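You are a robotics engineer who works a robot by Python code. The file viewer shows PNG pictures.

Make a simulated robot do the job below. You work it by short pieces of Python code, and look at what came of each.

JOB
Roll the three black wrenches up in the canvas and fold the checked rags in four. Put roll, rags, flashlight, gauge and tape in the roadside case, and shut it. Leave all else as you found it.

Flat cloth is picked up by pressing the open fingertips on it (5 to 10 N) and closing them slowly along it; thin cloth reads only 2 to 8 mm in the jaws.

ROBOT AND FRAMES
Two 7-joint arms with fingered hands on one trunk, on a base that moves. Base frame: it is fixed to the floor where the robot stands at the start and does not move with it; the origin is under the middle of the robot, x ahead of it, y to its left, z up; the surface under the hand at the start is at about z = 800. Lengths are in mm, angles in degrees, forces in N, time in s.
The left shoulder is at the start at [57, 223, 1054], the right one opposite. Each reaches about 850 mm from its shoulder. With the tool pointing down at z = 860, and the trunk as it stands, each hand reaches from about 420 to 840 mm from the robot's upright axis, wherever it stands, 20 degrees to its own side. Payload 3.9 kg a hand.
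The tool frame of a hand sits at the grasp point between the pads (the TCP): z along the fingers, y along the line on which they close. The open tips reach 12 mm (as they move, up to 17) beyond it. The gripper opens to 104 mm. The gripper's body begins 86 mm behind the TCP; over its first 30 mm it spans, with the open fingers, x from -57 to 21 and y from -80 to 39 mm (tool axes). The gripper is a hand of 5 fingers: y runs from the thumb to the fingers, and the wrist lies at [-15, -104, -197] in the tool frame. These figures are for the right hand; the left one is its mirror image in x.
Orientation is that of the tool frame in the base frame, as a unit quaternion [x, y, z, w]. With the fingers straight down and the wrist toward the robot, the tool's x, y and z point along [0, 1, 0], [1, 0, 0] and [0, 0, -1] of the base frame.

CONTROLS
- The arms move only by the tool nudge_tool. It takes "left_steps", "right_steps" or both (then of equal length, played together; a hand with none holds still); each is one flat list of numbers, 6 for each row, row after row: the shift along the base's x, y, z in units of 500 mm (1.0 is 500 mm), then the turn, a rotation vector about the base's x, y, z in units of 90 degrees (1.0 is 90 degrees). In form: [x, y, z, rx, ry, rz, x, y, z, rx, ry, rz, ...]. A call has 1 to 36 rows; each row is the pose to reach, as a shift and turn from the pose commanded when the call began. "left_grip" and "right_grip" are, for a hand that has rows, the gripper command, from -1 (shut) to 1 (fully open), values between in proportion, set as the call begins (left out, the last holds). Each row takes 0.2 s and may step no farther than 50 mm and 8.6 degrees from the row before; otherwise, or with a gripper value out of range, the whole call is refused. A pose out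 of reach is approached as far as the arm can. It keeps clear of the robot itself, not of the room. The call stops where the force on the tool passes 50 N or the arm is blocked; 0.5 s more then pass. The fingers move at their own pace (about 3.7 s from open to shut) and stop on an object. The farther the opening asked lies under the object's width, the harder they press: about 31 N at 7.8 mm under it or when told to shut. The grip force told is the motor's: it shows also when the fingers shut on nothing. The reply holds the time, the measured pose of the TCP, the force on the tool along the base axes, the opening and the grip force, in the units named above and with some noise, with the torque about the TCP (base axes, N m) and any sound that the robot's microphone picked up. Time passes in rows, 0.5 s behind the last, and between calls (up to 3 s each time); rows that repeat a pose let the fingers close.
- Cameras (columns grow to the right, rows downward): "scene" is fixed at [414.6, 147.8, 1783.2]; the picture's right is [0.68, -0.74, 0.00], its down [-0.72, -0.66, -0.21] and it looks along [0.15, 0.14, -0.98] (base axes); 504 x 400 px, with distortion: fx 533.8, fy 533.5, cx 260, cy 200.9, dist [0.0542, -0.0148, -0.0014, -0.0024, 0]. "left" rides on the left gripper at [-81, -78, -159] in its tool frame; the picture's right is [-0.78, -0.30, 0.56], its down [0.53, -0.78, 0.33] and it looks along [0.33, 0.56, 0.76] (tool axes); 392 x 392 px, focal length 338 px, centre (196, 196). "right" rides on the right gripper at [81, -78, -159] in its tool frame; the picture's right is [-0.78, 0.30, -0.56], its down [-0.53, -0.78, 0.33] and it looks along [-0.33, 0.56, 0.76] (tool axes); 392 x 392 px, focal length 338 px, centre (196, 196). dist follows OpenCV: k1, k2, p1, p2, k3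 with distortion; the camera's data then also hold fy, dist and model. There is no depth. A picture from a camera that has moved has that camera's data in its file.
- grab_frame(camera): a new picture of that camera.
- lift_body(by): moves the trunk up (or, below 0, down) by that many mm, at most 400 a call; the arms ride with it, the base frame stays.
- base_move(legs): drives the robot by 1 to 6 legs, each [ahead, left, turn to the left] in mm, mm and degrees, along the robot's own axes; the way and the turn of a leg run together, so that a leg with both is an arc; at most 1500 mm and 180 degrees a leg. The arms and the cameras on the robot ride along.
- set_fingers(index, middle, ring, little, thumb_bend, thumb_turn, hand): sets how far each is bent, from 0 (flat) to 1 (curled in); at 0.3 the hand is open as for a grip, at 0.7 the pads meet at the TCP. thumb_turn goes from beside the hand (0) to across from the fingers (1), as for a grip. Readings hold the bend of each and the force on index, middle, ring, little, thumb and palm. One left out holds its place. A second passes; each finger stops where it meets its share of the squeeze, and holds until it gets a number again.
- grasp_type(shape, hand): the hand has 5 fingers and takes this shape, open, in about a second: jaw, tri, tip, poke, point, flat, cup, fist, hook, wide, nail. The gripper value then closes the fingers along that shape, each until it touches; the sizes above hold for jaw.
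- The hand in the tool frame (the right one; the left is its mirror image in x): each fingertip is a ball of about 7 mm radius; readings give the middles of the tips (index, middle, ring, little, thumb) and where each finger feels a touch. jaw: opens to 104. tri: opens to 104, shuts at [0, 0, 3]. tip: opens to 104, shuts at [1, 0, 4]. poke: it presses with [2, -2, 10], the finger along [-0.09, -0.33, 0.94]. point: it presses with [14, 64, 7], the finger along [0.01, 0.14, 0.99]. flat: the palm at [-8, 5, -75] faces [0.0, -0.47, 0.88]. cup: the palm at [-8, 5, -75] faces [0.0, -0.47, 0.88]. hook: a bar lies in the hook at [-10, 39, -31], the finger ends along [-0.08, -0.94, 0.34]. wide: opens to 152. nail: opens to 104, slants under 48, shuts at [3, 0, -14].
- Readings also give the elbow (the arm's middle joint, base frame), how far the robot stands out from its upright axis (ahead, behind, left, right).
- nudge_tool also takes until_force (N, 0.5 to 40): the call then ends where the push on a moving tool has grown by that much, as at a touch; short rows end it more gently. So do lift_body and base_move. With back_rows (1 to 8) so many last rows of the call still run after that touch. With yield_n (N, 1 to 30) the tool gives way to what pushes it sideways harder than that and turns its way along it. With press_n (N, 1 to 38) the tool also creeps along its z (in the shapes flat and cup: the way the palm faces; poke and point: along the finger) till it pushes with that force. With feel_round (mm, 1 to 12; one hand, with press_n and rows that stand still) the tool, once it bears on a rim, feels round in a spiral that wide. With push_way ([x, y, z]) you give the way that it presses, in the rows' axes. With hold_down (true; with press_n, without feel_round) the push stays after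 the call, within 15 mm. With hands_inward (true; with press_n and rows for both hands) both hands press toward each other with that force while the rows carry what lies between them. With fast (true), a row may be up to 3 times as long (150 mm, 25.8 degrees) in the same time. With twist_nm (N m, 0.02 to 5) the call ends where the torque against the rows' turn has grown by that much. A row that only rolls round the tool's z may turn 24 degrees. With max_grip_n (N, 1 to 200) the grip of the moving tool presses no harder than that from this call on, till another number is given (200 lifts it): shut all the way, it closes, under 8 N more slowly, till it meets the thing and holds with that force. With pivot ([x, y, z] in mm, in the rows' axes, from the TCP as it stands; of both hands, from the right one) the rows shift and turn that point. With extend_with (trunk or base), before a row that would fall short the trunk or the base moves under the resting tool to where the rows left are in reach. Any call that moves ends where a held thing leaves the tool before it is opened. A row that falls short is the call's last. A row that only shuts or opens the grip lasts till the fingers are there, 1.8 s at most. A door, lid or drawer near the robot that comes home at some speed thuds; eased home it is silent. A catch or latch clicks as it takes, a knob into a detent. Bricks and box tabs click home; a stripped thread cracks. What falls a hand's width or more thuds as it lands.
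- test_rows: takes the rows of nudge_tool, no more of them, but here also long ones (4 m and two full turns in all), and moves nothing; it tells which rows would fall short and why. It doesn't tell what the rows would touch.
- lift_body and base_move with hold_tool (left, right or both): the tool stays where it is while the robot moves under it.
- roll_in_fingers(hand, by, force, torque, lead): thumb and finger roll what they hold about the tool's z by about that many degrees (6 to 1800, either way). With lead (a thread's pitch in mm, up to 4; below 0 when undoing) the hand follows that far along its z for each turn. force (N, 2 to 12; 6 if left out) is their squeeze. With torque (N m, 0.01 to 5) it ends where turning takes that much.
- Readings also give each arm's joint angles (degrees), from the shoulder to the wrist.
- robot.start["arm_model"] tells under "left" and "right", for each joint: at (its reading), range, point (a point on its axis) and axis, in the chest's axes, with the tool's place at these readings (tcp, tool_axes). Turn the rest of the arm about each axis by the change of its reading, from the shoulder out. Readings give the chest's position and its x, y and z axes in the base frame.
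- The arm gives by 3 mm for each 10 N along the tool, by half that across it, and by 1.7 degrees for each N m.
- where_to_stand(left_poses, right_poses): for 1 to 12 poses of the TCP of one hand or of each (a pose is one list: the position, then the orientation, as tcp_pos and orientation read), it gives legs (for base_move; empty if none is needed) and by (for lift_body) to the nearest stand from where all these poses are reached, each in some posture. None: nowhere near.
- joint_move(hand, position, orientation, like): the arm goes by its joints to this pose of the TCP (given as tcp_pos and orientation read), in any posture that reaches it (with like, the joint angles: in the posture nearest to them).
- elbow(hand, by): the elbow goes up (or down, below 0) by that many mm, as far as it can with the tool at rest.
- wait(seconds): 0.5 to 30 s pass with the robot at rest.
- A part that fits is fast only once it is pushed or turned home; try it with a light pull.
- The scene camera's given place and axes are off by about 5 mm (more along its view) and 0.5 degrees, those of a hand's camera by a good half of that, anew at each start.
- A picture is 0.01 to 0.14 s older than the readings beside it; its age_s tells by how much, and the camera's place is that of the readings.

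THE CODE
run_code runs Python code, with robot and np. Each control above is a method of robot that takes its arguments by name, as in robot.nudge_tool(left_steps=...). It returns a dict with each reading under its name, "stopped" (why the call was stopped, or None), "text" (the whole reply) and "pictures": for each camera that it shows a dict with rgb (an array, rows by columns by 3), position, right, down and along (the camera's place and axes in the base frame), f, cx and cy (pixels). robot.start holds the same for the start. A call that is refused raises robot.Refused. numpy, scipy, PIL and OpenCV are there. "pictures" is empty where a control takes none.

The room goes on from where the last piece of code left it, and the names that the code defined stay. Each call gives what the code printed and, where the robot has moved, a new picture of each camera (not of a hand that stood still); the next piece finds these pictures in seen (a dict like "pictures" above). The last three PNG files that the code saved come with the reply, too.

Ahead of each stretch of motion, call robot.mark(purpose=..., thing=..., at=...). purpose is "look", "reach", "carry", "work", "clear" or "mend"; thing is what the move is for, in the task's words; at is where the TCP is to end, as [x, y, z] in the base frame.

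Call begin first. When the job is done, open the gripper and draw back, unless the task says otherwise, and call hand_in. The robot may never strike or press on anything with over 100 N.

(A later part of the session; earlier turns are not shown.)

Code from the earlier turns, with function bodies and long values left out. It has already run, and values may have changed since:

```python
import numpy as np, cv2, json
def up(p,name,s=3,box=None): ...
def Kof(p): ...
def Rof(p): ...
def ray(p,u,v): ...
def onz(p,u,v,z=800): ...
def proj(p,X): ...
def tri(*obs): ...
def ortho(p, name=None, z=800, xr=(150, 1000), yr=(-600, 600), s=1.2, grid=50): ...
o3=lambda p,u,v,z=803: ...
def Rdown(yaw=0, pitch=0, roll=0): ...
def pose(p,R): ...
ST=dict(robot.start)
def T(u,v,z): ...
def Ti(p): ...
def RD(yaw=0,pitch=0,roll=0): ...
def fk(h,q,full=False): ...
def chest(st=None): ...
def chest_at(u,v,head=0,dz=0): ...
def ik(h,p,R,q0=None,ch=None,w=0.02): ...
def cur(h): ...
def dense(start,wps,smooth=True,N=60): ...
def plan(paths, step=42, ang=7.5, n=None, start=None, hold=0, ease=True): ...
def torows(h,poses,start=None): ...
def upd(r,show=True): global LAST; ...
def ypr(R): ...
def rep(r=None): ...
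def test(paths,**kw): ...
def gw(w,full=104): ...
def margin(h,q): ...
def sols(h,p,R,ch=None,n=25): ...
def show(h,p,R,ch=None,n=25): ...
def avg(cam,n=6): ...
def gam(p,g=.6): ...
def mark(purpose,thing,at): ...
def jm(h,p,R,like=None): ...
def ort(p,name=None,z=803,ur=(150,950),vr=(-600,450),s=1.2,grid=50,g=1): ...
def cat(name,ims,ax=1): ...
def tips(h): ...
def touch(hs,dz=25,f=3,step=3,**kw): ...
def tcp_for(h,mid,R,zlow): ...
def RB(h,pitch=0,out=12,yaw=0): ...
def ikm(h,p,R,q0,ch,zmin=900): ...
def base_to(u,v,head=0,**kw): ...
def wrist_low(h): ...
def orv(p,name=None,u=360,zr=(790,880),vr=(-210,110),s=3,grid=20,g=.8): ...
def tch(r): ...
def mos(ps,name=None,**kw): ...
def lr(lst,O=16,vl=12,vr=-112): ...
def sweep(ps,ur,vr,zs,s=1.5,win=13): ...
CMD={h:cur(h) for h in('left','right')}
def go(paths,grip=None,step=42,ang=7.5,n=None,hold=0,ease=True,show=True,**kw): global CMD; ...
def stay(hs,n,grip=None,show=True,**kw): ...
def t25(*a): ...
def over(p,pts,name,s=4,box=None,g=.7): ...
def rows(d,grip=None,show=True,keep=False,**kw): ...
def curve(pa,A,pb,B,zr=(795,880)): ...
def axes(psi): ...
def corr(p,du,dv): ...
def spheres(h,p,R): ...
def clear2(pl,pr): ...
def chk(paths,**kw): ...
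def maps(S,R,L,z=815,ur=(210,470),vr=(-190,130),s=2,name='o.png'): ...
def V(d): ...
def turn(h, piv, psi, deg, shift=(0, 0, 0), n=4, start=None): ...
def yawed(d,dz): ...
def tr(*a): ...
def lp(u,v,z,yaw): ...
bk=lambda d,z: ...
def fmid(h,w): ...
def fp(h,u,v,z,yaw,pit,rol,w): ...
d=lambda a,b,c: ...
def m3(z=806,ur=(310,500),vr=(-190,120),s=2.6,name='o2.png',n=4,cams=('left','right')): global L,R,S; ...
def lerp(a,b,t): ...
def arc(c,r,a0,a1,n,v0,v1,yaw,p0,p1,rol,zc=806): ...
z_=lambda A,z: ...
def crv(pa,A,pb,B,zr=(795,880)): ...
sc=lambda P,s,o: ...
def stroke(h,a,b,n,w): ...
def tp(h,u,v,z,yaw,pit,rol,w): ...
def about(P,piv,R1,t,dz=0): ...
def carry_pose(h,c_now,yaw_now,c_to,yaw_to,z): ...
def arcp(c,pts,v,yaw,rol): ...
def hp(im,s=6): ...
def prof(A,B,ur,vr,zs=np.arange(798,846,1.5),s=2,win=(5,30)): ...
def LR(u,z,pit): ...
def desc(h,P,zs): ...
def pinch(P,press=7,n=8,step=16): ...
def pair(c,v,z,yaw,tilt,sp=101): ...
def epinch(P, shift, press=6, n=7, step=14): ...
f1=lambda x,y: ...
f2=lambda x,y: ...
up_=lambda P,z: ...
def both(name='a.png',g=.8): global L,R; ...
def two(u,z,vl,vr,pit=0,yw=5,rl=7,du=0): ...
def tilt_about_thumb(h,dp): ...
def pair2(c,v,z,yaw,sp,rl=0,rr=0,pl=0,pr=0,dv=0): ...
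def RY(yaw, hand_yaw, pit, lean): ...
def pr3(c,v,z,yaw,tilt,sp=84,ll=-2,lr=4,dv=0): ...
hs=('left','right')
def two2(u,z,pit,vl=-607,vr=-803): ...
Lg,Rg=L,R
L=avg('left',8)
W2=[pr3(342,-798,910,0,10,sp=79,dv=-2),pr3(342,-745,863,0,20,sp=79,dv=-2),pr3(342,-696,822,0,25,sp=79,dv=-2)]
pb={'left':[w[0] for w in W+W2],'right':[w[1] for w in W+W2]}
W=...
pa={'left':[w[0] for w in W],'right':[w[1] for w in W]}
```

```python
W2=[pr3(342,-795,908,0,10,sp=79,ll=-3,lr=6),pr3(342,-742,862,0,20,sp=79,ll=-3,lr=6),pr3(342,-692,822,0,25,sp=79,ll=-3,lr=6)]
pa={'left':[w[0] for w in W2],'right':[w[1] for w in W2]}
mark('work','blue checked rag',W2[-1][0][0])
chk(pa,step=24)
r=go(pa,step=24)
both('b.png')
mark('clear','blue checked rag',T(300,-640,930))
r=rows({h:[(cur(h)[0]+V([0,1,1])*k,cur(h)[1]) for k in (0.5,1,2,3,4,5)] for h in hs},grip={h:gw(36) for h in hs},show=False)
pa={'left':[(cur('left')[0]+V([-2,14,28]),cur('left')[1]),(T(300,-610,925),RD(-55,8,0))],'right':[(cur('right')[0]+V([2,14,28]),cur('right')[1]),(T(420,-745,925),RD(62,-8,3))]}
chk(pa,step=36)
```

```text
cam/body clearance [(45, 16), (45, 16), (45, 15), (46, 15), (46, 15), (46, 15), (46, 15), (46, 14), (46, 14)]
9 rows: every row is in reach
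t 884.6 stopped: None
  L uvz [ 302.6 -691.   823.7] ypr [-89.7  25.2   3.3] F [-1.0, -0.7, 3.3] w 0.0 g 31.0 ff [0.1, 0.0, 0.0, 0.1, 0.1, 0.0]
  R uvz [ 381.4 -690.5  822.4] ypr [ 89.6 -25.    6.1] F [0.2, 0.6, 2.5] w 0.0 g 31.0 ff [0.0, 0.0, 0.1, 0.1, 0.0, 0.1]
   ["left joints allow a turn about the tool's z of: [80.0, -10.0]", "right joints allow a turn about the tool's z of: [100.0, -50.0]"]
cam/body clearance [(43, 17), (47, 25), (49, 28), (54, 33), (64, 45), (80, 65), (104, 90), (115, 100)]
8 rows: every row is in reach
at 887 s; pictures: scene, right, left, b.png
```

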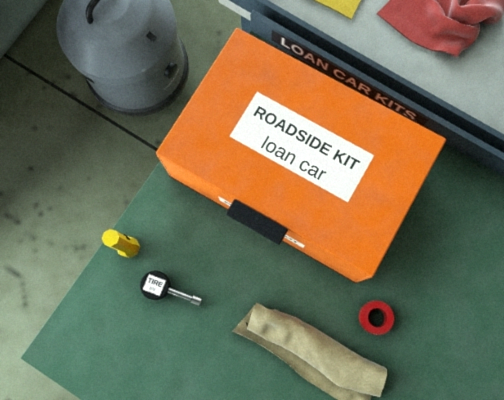

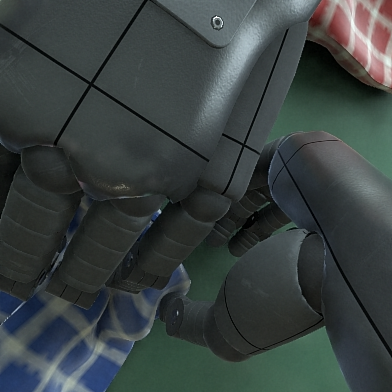

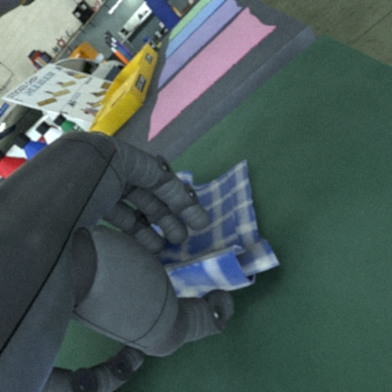

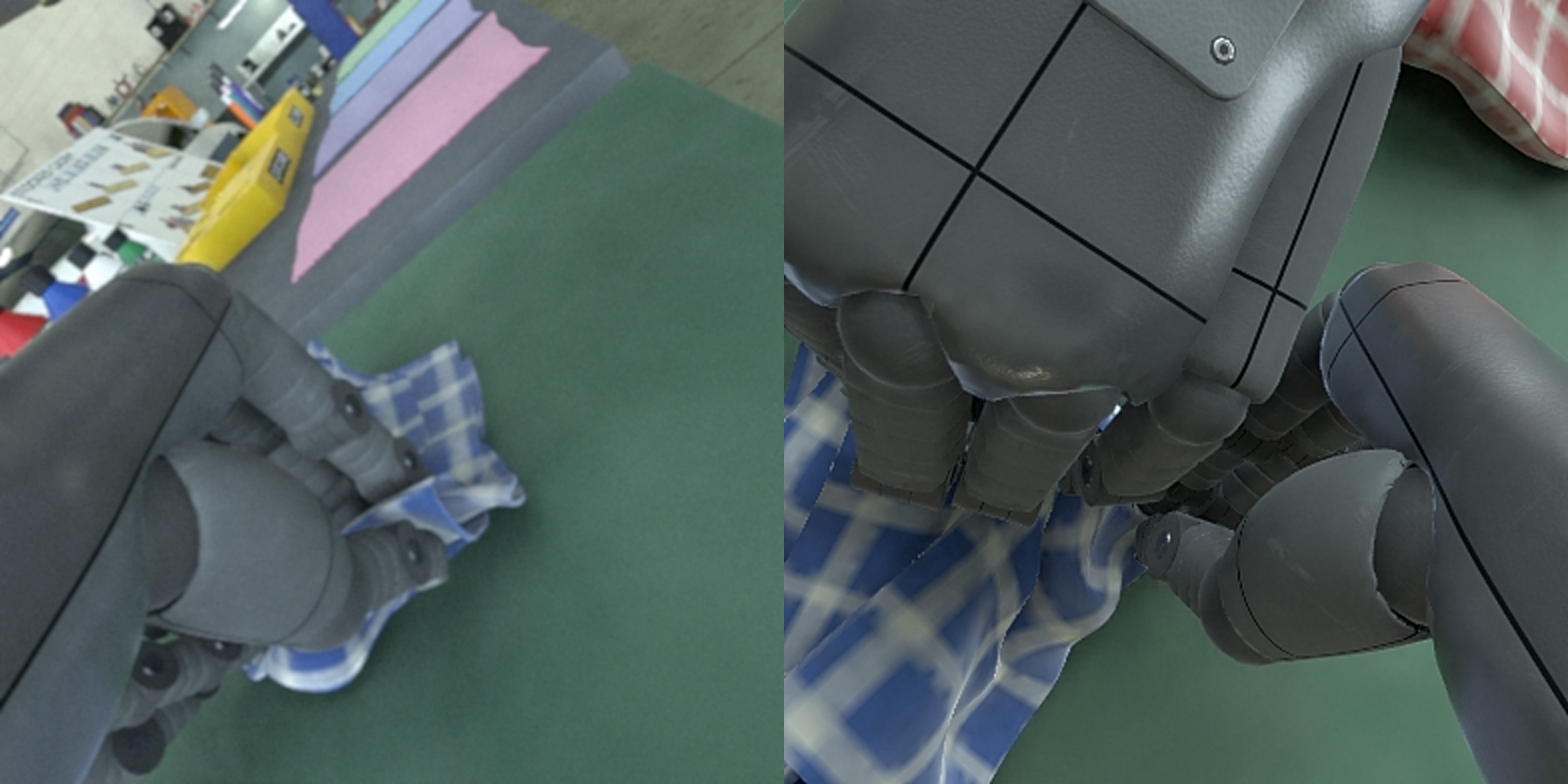

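```python
pa={'left':[(cur('left')[0]+V([-2,26,11]),cur('left')[1]),(T(300,-610,925),RD(-55,8,0))],'right':[(cur('right')[0]+V([2,26,11]),cur('right')[1]),(T(420,-745,925),RD(62,-8,3))]}
chk(pa,step=32)
r=go(pa,step=32)
both()
m3(z=812,ur=(230,450),vr=(-880,-640),s=3,name='o2.png')
```

```text
cam/body clearance [(43, 17), (47, 26), (49, 27), (56, 33), (67, 47), (85, 70), (106, 92), (115, 100)]
8 rows: every row is in reach
t 889.2 stopped: None
  L uvz [ 300.1 -609.9  925.2] ypr [-54.8   8.4   0.3] F [-1.6, 0.2, 0.1] w 37.6 g 0.1 ff [0.0, 0.0, 0.0, 0.0, 0.0, 0.1]
  R uvz [ 419.9 -745.8  925.4] ypr [62.1 -8.1  2.9] F [0.2, -0.3, 0.4] w 35.9 g 0.0 ff [0.1, 0.0, 0.2, 0.0, 0.0, 0.0]
   ["left joints allow a turn about the tool's z of: [200.0, -140.0]", "right joints allow a turn about the tool's z of: [170.0, -70.0]"]
at 889 s; pictures: scene, right, left, a.png, o2.png
```

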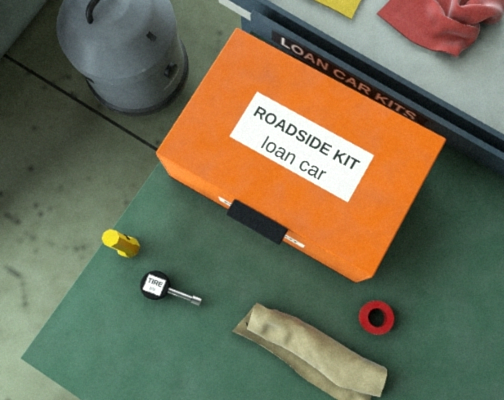

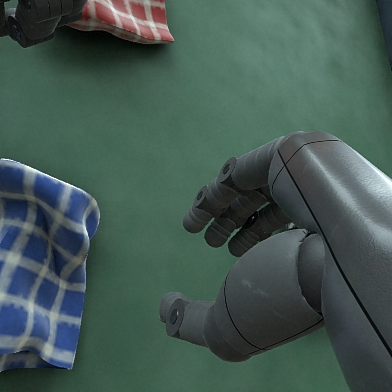

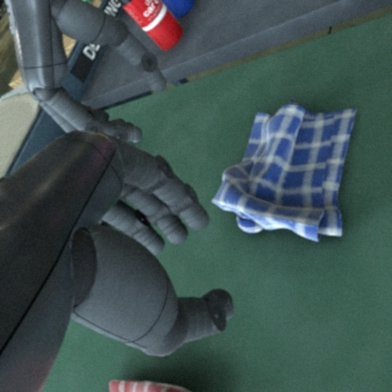

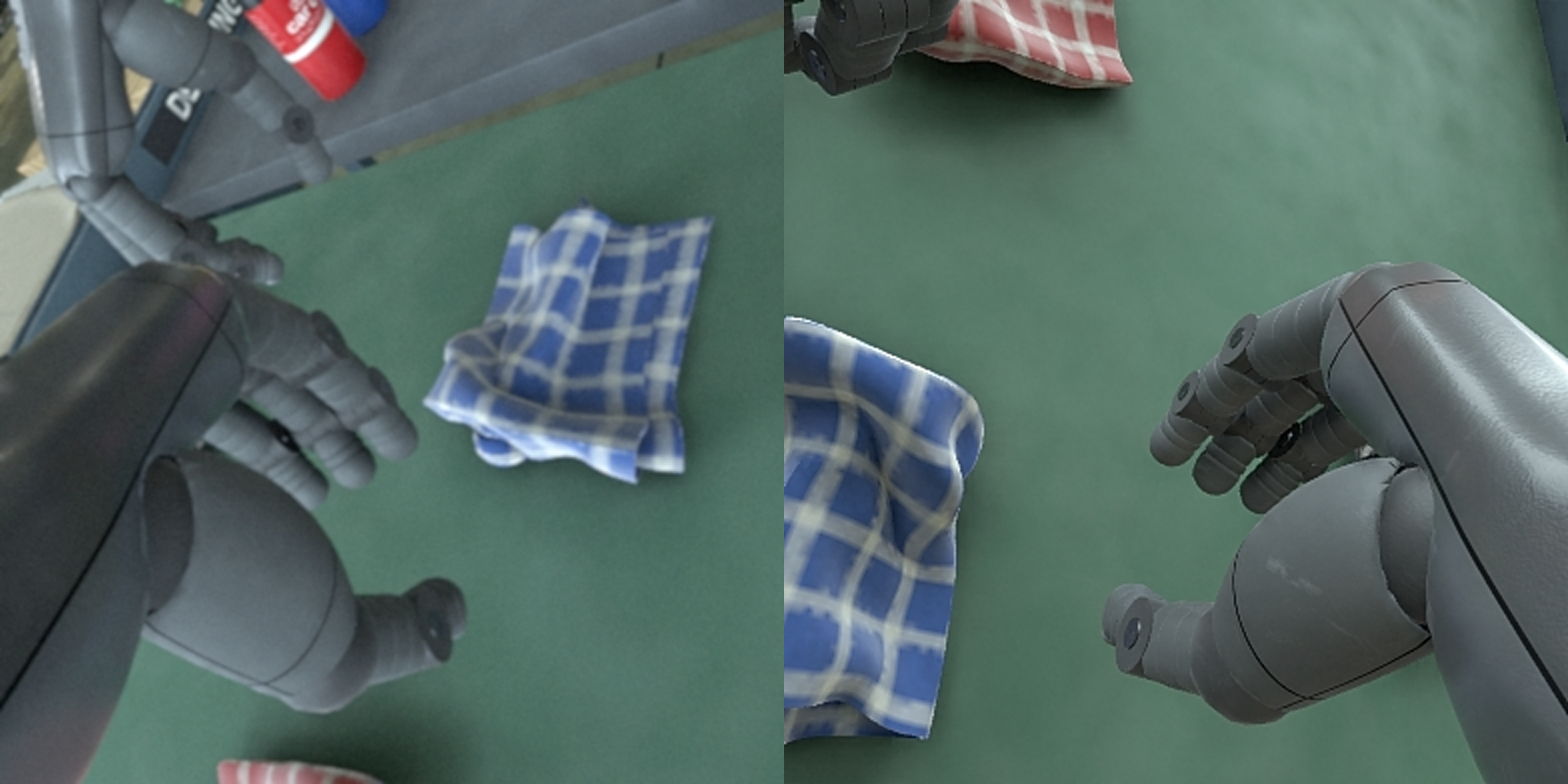

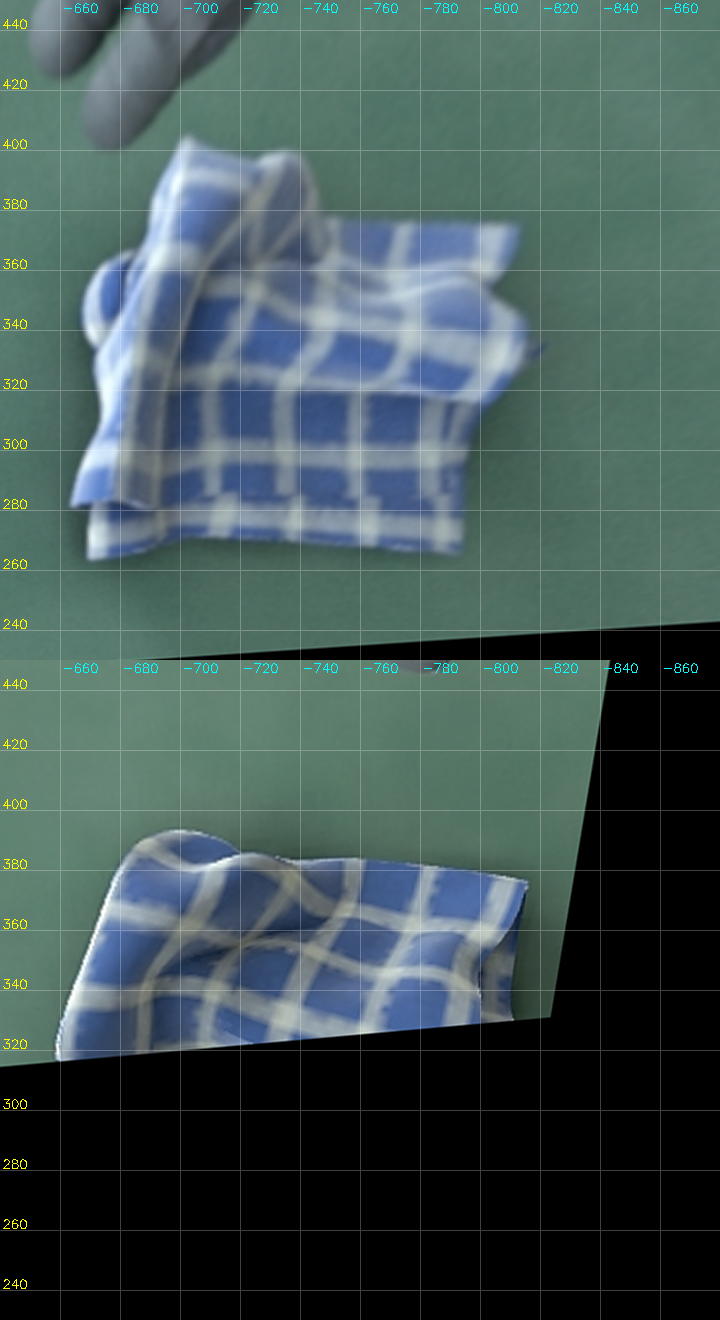

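```python
PL=(T(283,-752,815),RY(0,-90,0.5,-3));PR=(T(366,-770,815),RY(0,90,0.5,1))
print(clear2(PL,PR))
for h,p in zip(('left','right'),(PL,PR)):
    print('    ',np.array([Ti(p[0]+p[1].apply(x)) for x in ST[h+'_fingertips']]).round(1).tolist())
pa={'left':[(T(283,-700,890),RY(0,-85,3,-3)),up_(PL,36)],'right':[(T(385,-770,890),RY(0,88,0,2)),up_(PR,36)]}
chk(pa,step=36)
```

```text
(53, 19)
     [[277.9, -776.6, 809.6], [294.4, -777.5, 811.5], [310.5, -777.6, 815.7], [325.0, -779.7, 829.3], [283.5, -726.0, 811.6]]
     [[359.8, -745.1, 811.6], [377.2, -745.6, 810.9], [393.1, -744.3, 813.6], [409.1, -743.1, 826.9], [365.8, -795.7, 811.9]]
cam/body clearance [(117, 95), (115, 80), (109, 64), (98, 50), (80, 39), (60, 25), (53, 19)]
7 rows: every row is in reach
at 889 s; pictures: scene
```

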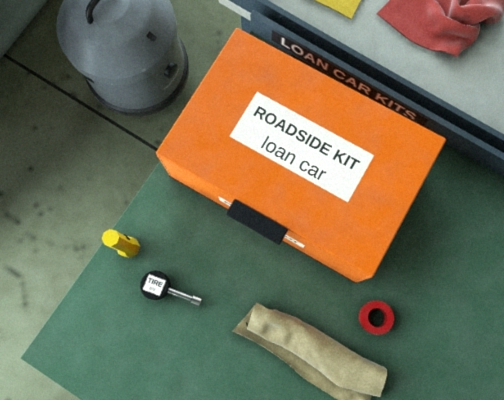

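```python
PL=(T(282,-752,815.5),RY(0,-90,0.0,-3));PR=(T(367,-768,815.5),RY(0,90,1,2))
mark('work','blue checked rag',PR[0])
pa={'left':[(T(283,-700,890),RY(0,-85,3,-3)),up_(PL,36),up_(PL,10),PL],'right':[(T(385,-770,890),RY(0,88,0,2)),up_(PR,36),up_(PR,10),PR]}
r=go(pa,step=30,show=False)
r=stay(hs,3,None,press_n=3.5)
for h in hs: print(h,tips(h)[[0,1,2,4]].round(1).tolist());CMD[h]=cur(h)
both('b.png')
ks=[.15,.35,.55,.75,.9,1]
r=rows({'left':[CMD['left']]*6,'right':[(CMD['right'][0]+V([24,0,0])*k,CMD['right'][1]) for k in ks]},keep=True,press_n=3.5)
both()
```

```text
t 893.2 stopped: None
  L uvz [ 282.1 -751.5  814.5] ypr [-90.1  -0.3   3. ] F [-1.5, -0.1, 3.0] w 37.6 g 0.1 ff [0.1, 0.1, 0.0, 0.0, 0.0, 0.0]
  R uvz [ 366.6 -767.1  814.5] ypr [90.2  0.9  2.2] F [0.3, -0.6, 2.7] w 35.5 g 0.0 ff [0.0, 0.1, 0.0, 0.1, 0.0, 0.0]
   ["left joints allow a turn about the tool's z of: [90.0, -160.0]", "right joints allow a turn about the tool's z of: [110.0, -140.0]"]
left [[276.9, -776.1, 808.8], [293.4, -777.0, 810.7], [309.5, -777.2, 814.8], [282.6, -725.5, 811.5]]
right [[360.4, -742.2, 811.4], [377.7, -742.6, 810.3], [393.6, -741.3, 812.7], [366.5, -792.8, 811.2]]
t 894.9 stopped: None
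  L uvz [ 282.2 -751.3  814.4] ypr [-90.   -0.3   3. ] F [-1.6, 0.0, 3.2] w 37.6 g 0.1 ff [0.0, 0.1, 0.1, 0.0, 0.0, 0.0]
  R uvz [ 390.5 -767.2  814. ] ypr [90.2  1.   2.2] F [-0.6, -0.2, 2.6] w 37.2 g 0.0 ff [0.0, 0.0, 0.0, 0.0, 0.0, 0.1]
   ["left joints allow a turn about the tool's z of: [110.0, -160.0]", "right joints allow a turn about the tool's z of: [110.0, -130.0]"]
at 895 s; pictures: scene, right, left, b.png, a.png
```

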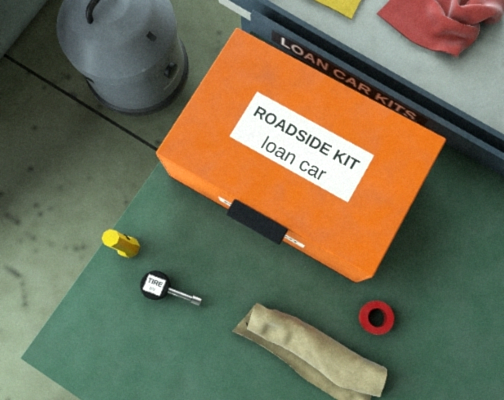

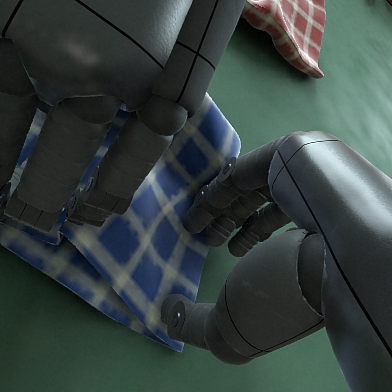

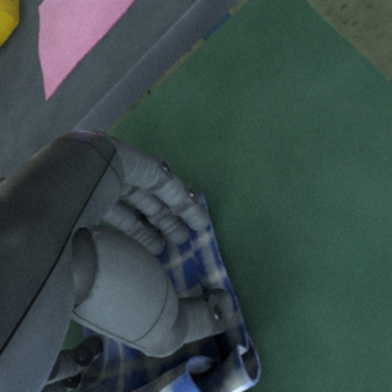

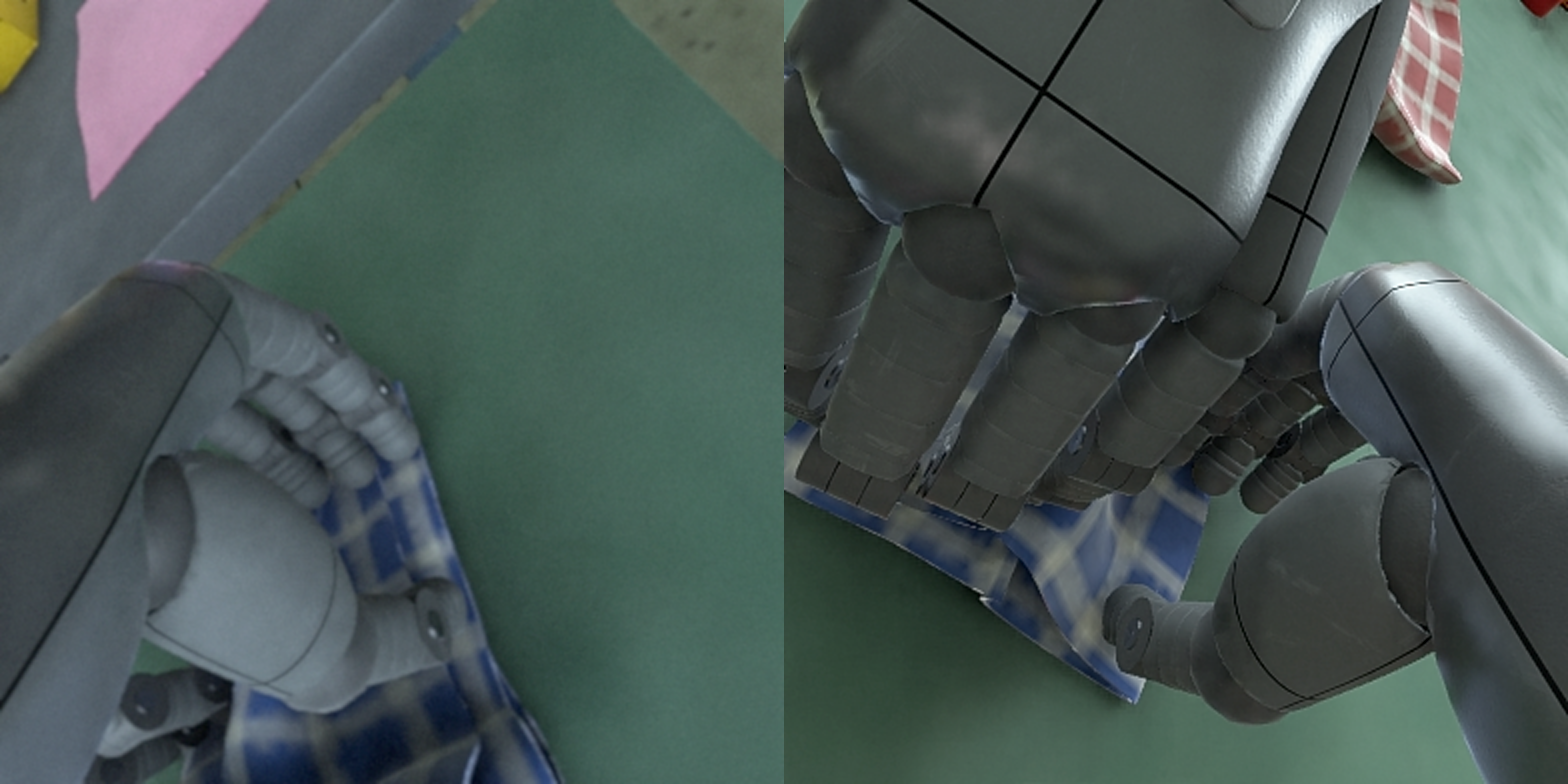

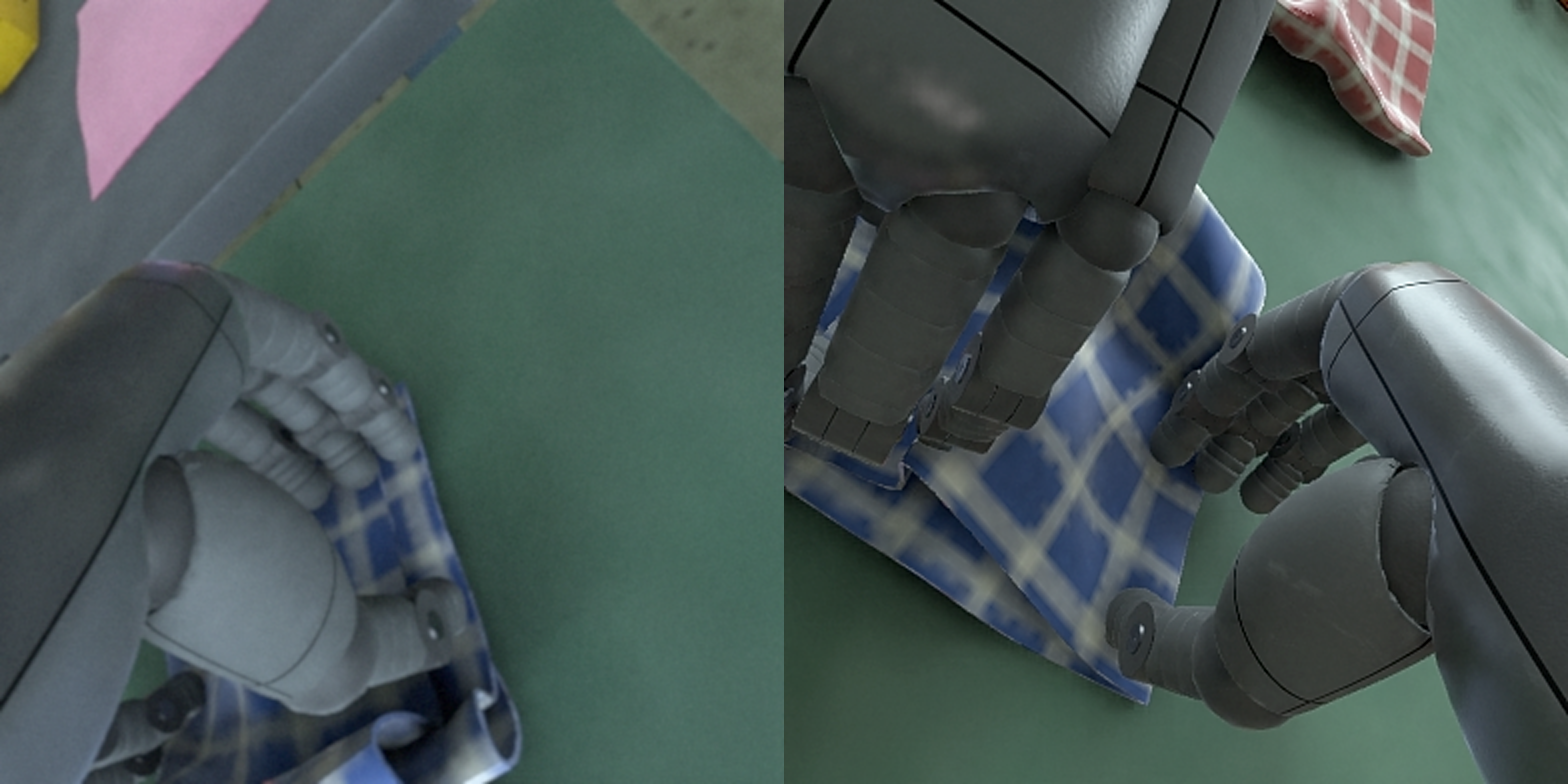

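```python
mark('clear','blue checked rag',T(330,-600,935))
pa={'left':[(cur('left')[0]+V([-2,0,40]),cur('left')[1]),(T(330,-610,935),RD(-45,4,-2))],'right':[(cur('right')[0]+V([2,0,40]),cur('right')[1]),(T(440,-800,935),RD(45,0,3))]}
chk(pa,step=38)
r=go(pa,grip={'left':gw(44),'right':gw(50)},step=38)
both()
m3(z=812,ur=(230,450),vr=(-880,-640),s=3,name='o2.png')
```

```text
cam/body clearance [(55, 45), (53, 48), (53, 46), (58, 46), (70, 55), (88, 72), (113, 98), (142, 130), (154, 144)]
9 rows: every row is in reach
t 897.7 stopped: None
  L uvz [ 329.9 -609.7  933.9] ypr [-45.1   4.2  -1.9] F [-1.8, 0.3, 0.3] w 44.9 g 0.0 ff [0.1, 0.1, 0.1, 0.1, 0.0, 0.1]
  R uvz [ 440.5 -799.8  933.8] ypr [45.1  0.1  2.7] F [0.1, -0.2, 0.4] w 50.0 g 0.1 ff [0.0, 0.0, 0.0, 0.0, 0.1, 0.0]
   ["left joints allow a turn about the tool's z of: [190.0, -170.0]", "right joints allow a turn about the tool's z of: [170.0, -90.0]"]
at 898 s; pictures: scene, right, left, a.png, o2.png
```

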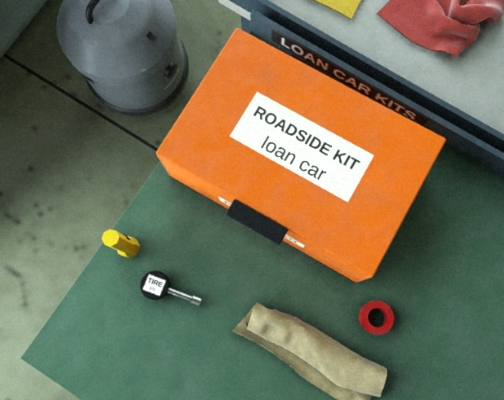

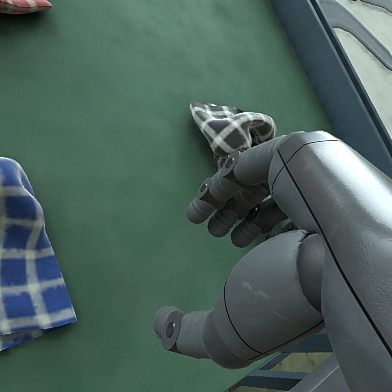

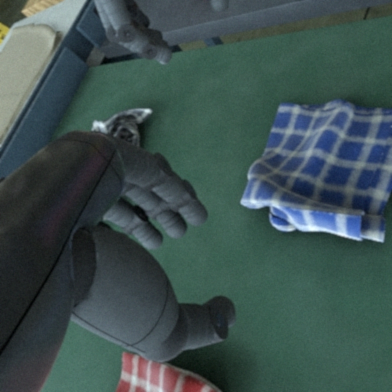

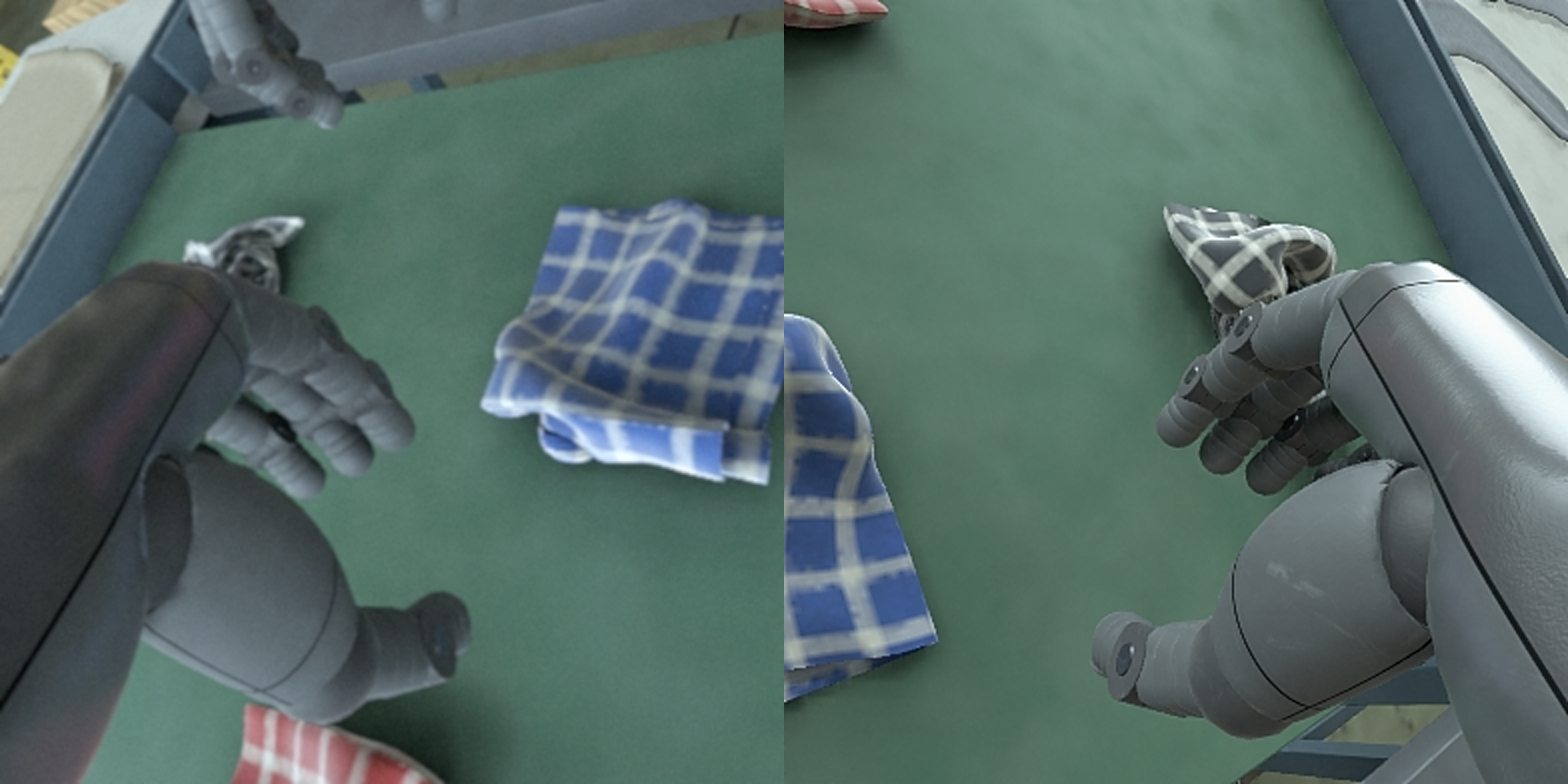

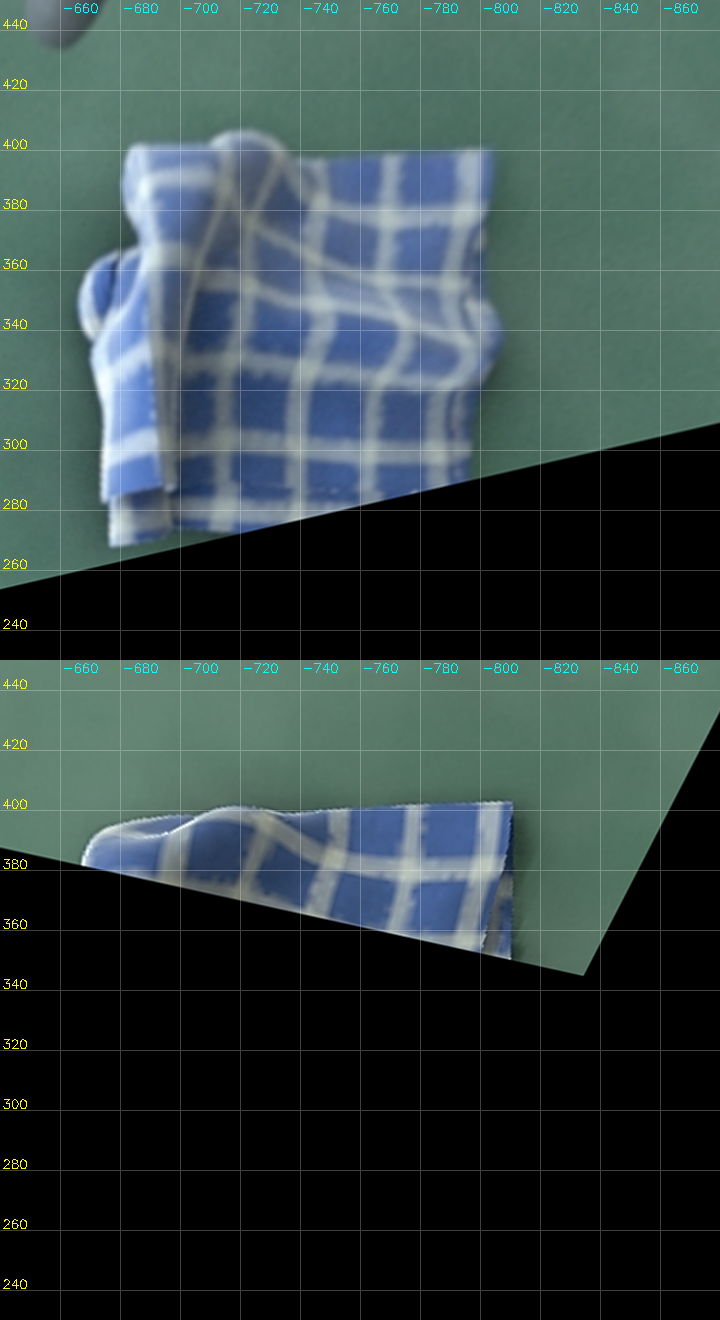

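```python
Lz=lambda x,y:(Lg,145+x/6,y/6);Rz=lambda x,y:(Rg,100+x/6,20+y/6)
for n,a,b in [('A tip',(975,105),(720,895)),('B',(300,898),(55,130)),('C',(462,28),(900,445)),('D',(650,20),(905,640)),('cross1',(340,520),(400,200)),('cross2',(485,575),(325,350)),('cross3',(415,725),(205,265)),('crossA1',(815,135),(750,785)),('crossA0',(920,110),(725,860)),('loop',(680,115),(765,520)),('top',(425,380),(548,330)),('cr',(390,275),(700,375)),('lc',(230,665),(195,145))]:
    print(n,tr(Lz(*a),Rz(*b)))
up(gam(L,.7),'l.png',8,(80,95,170,155))
```

```text
A tip (array([ 603.9, -797.1,  816.3]), [0.5, 0.5])
B (array([ 593.9, -622.5,  814.3]), [1.1, 1.1])
C (array([ 678.7, -753.4,  848.6]), [1.4, 1.4])
D (array([ 673.7, -782.7,  823.8]), [2.7, 2.7])
cross1 (array([ 612.9, -673.1,  850.4]), [0.6, 0.6])
cross2 (array([ 595.1, -683.6,  833.9]), [0.0, 0.0])
cross3 (array([ 593.9, -658.2,  823.5]), [0.9, 0.9])
crossA1 (array([ 636.5, -785.7,  806.2]), [0.5, 0.5])
crossA0 (array([ 612.7, -793. ,  814.7]), [0.3, 0.3])
loop (array([ 609.5, -751.9,  865.9]), [6.0, 6.0])
top (array([ 629.3, -701.3,  842.9]), [1.0, 1.0])
cr (array([ 676.5, -717.5,  824. ]), [0.7, 0.7])
lc (array([ 601.9, -644.6,  844.7]), [8.4, 8.4])
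at 898 s; pictures: l.png
```

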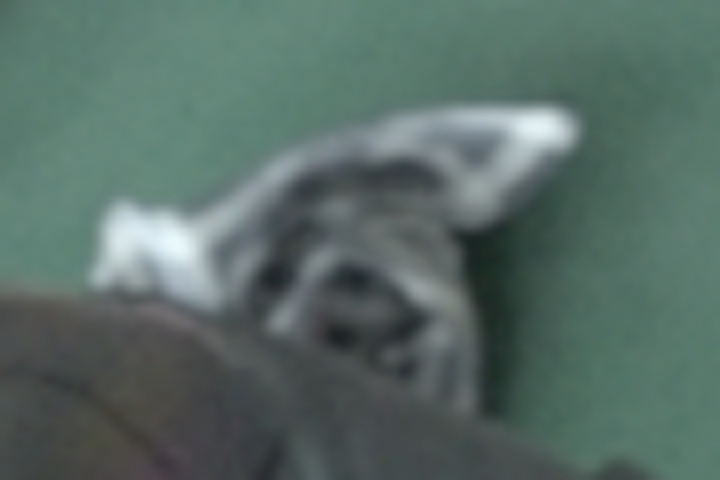

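```python
mark('reach','grey checked rag',T(620,-791,818))
r=base_to(-20,-680)
PR=(T(620,-791,818),RD(105,0,2))
pa={'right':[(T(600,-795,905),RD(90,0,2)),up_(PR,52)]}
chk(pa,step=40,ang=8)
```

```text
t 902.8 stopped: stopped in leg 1: the robot was blocked (the scanner: something stands in the base's way); the commanded pose is now the measured one
  L uvz [ 424.4 -599.9  934. ] ypr [-45.3   4.2  -1.9] F [-1.5, 0.3, 0.4] w 44.9 g 0.0 ff [0.0, 0.1, 0.0, 0.1, 0.0, 0.0]
  R uvz [ 535.  -789.   934.3] ypr [45.1  0.1  2.7] F [0.3, -0.2, 0.2] w 50.0 g 0.1 ff [0.0, 0.0, 0.1, 0.0, 0.0, 0.1]
   ['stops so far: 1', "stopped in leg 1: the robot was blocked (the scanner: something stands in the base's way); the commanded pose is now the measured one"]
base [ -37.7 -678. ] 0.2
cam/body clearance [(160, 145), (172, 149), (184, 152), (196, 156), (208, 159), (220, 163), (231, 165), (241, 167), (245, 169)]
9 rows: right hand would fall short: row 8, 9 (row 8: the arm is stretched; short by 10.0 mm and 3.0 degrees; the last pose is in reach with the trunk moved by -50.0 mm; with extend_with the robot looks for a place from which the rows are in reach)
at 903 s; pictures: scene, right, left
```

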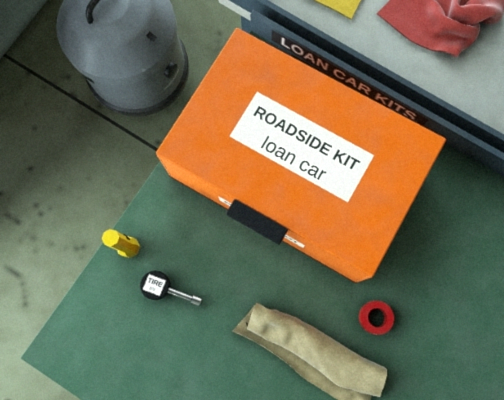

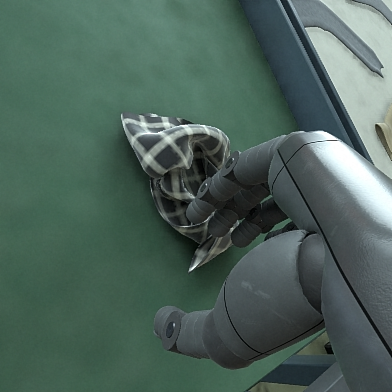

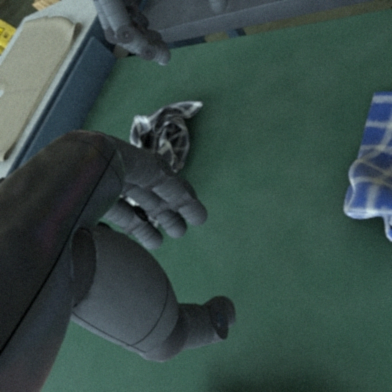

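```python
R=avg('right',8);L=avg('left',8)
up(gam(R,.7),'r.png',6,(110,100,260,285));up(gam(L,.7),'l.png',7,(115,85,225,185))
for yaw,lean in [(100,-12),(95,-15),(90,-10),(85,-8),(80,-8),(100,-20)]:
    P=(T(619,-791,819),RY(0,yaw,0,lean))
    print(yaw,lean,robot.test_rows(right_steps=torows('right',[up_(P,60),P]))['text'].split('\n')[0][:150])
print(tr((R,188.5,271),(L,202,103),Rz(720,895),Lz(975,105)))
```

```text
100 -12 every row is in reach
95 -15 every row is in reach
90 -10 every row is in reach
85 -8 every row is in reach
80 -8 every row is in reach
100 -20 every row is in reach
(array([ 606.5, -797.1,  813.7]), [0.7, 1.0, 0.4, 1.5])
at 903 s; pictures: scene, r.png, l.png
```

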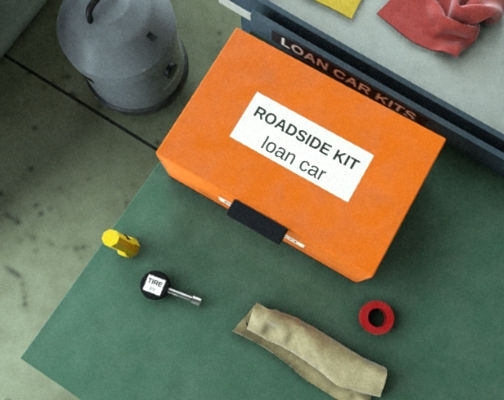

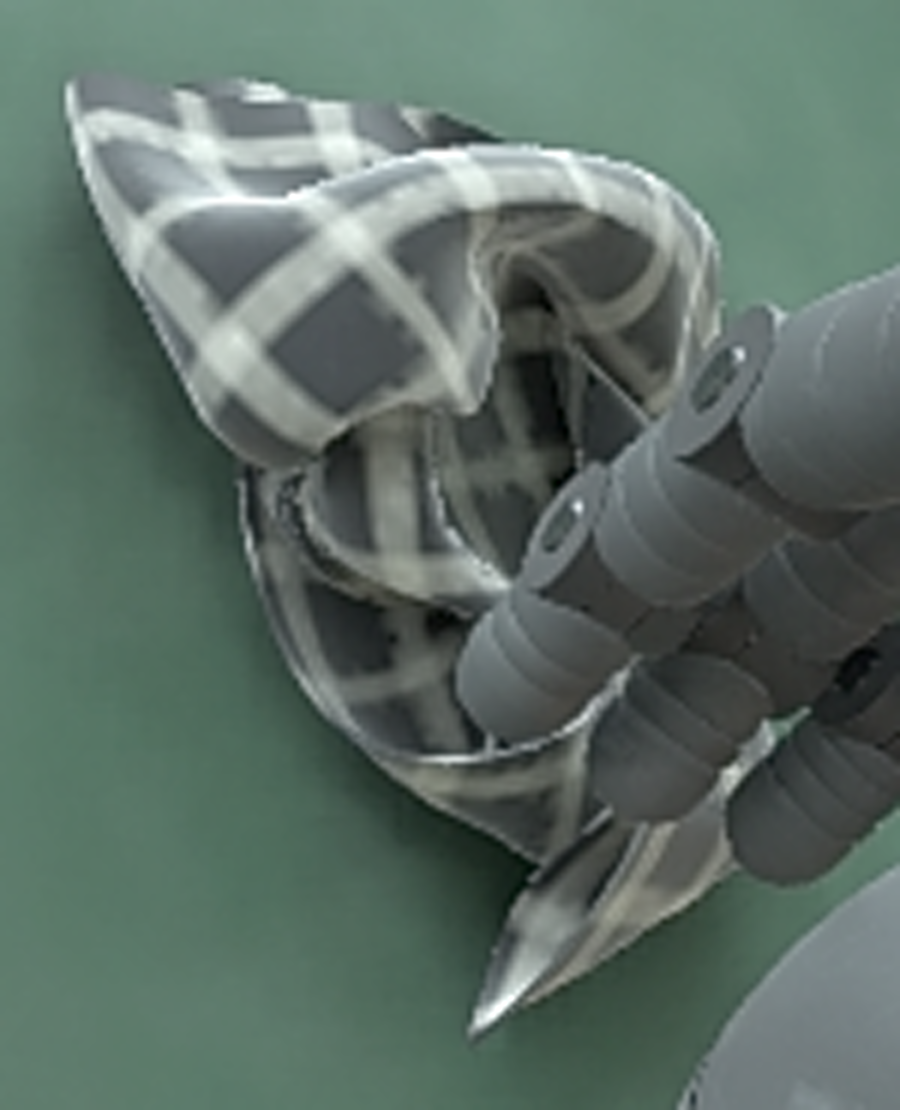

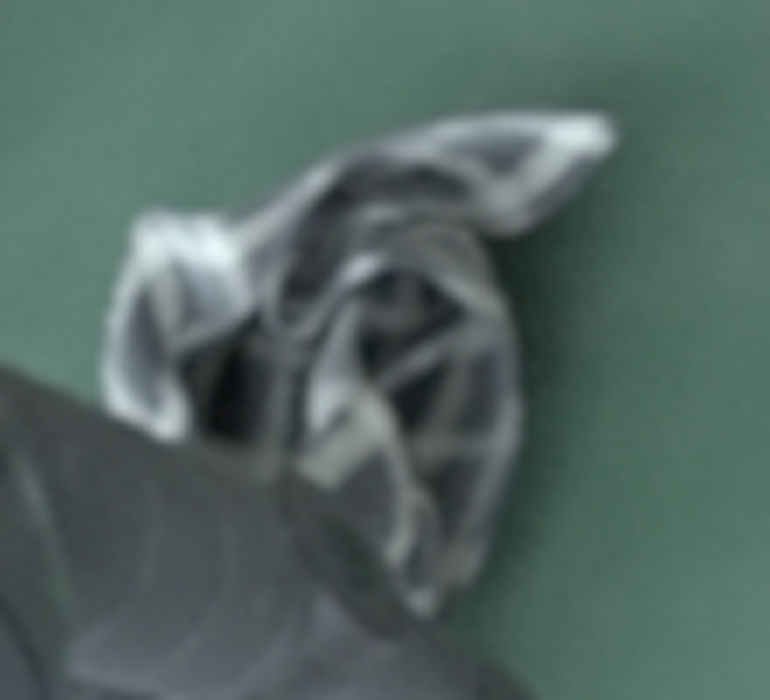

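```python
PR=(T(620,-794,817.5),RY(0,100,0,-10))
pa={'right':[(T(595,-797,900),RY(0,88,0,-7)),up_(PR,45),up_(PR,2)]}
r=go(pa,grip={'right':gw(26)},step=30,ang=8)
print(tips('right').round())
R=avg('right',6);L=avg('left',6)
up(gam(R,.7),'r.png',5,(90,130,270,340));up(gam(L,.7),'l.png',6,(115,55,245,185))
```

```text
t 905.3 stopped: None
  L uvz [ 424.3 -599.5  934.1] ypr [-45.3   4.3  -1.9] F [-1.5, 0.2, 0.4] w 44.9 g 0.1 ff [0.1, 0.0, 0.0, 0.0, 0.0, 0.0]
  R uvz [ 620.2 -793.1  819.7] ypr [100.3  -1.8  -9.9] F [0.2, -0.4, 0.5] w 24.8 g 0.0 ff [0.0, 0.1, 0.0, 0.0, 0.0, 0.1]
   ["right joints allow a turn about the tool's z of: [210.0, -10.0]", 'stops so far: 1']
[[ 611. -774.  814.]
 [ 628. -772.  817.]
 [ 643. -769.  823.]
 [ 656. -762.  838.]
 [ 624. -814.  818.]]
at 905 s; pictures: scene, right, r.png, l.png
```

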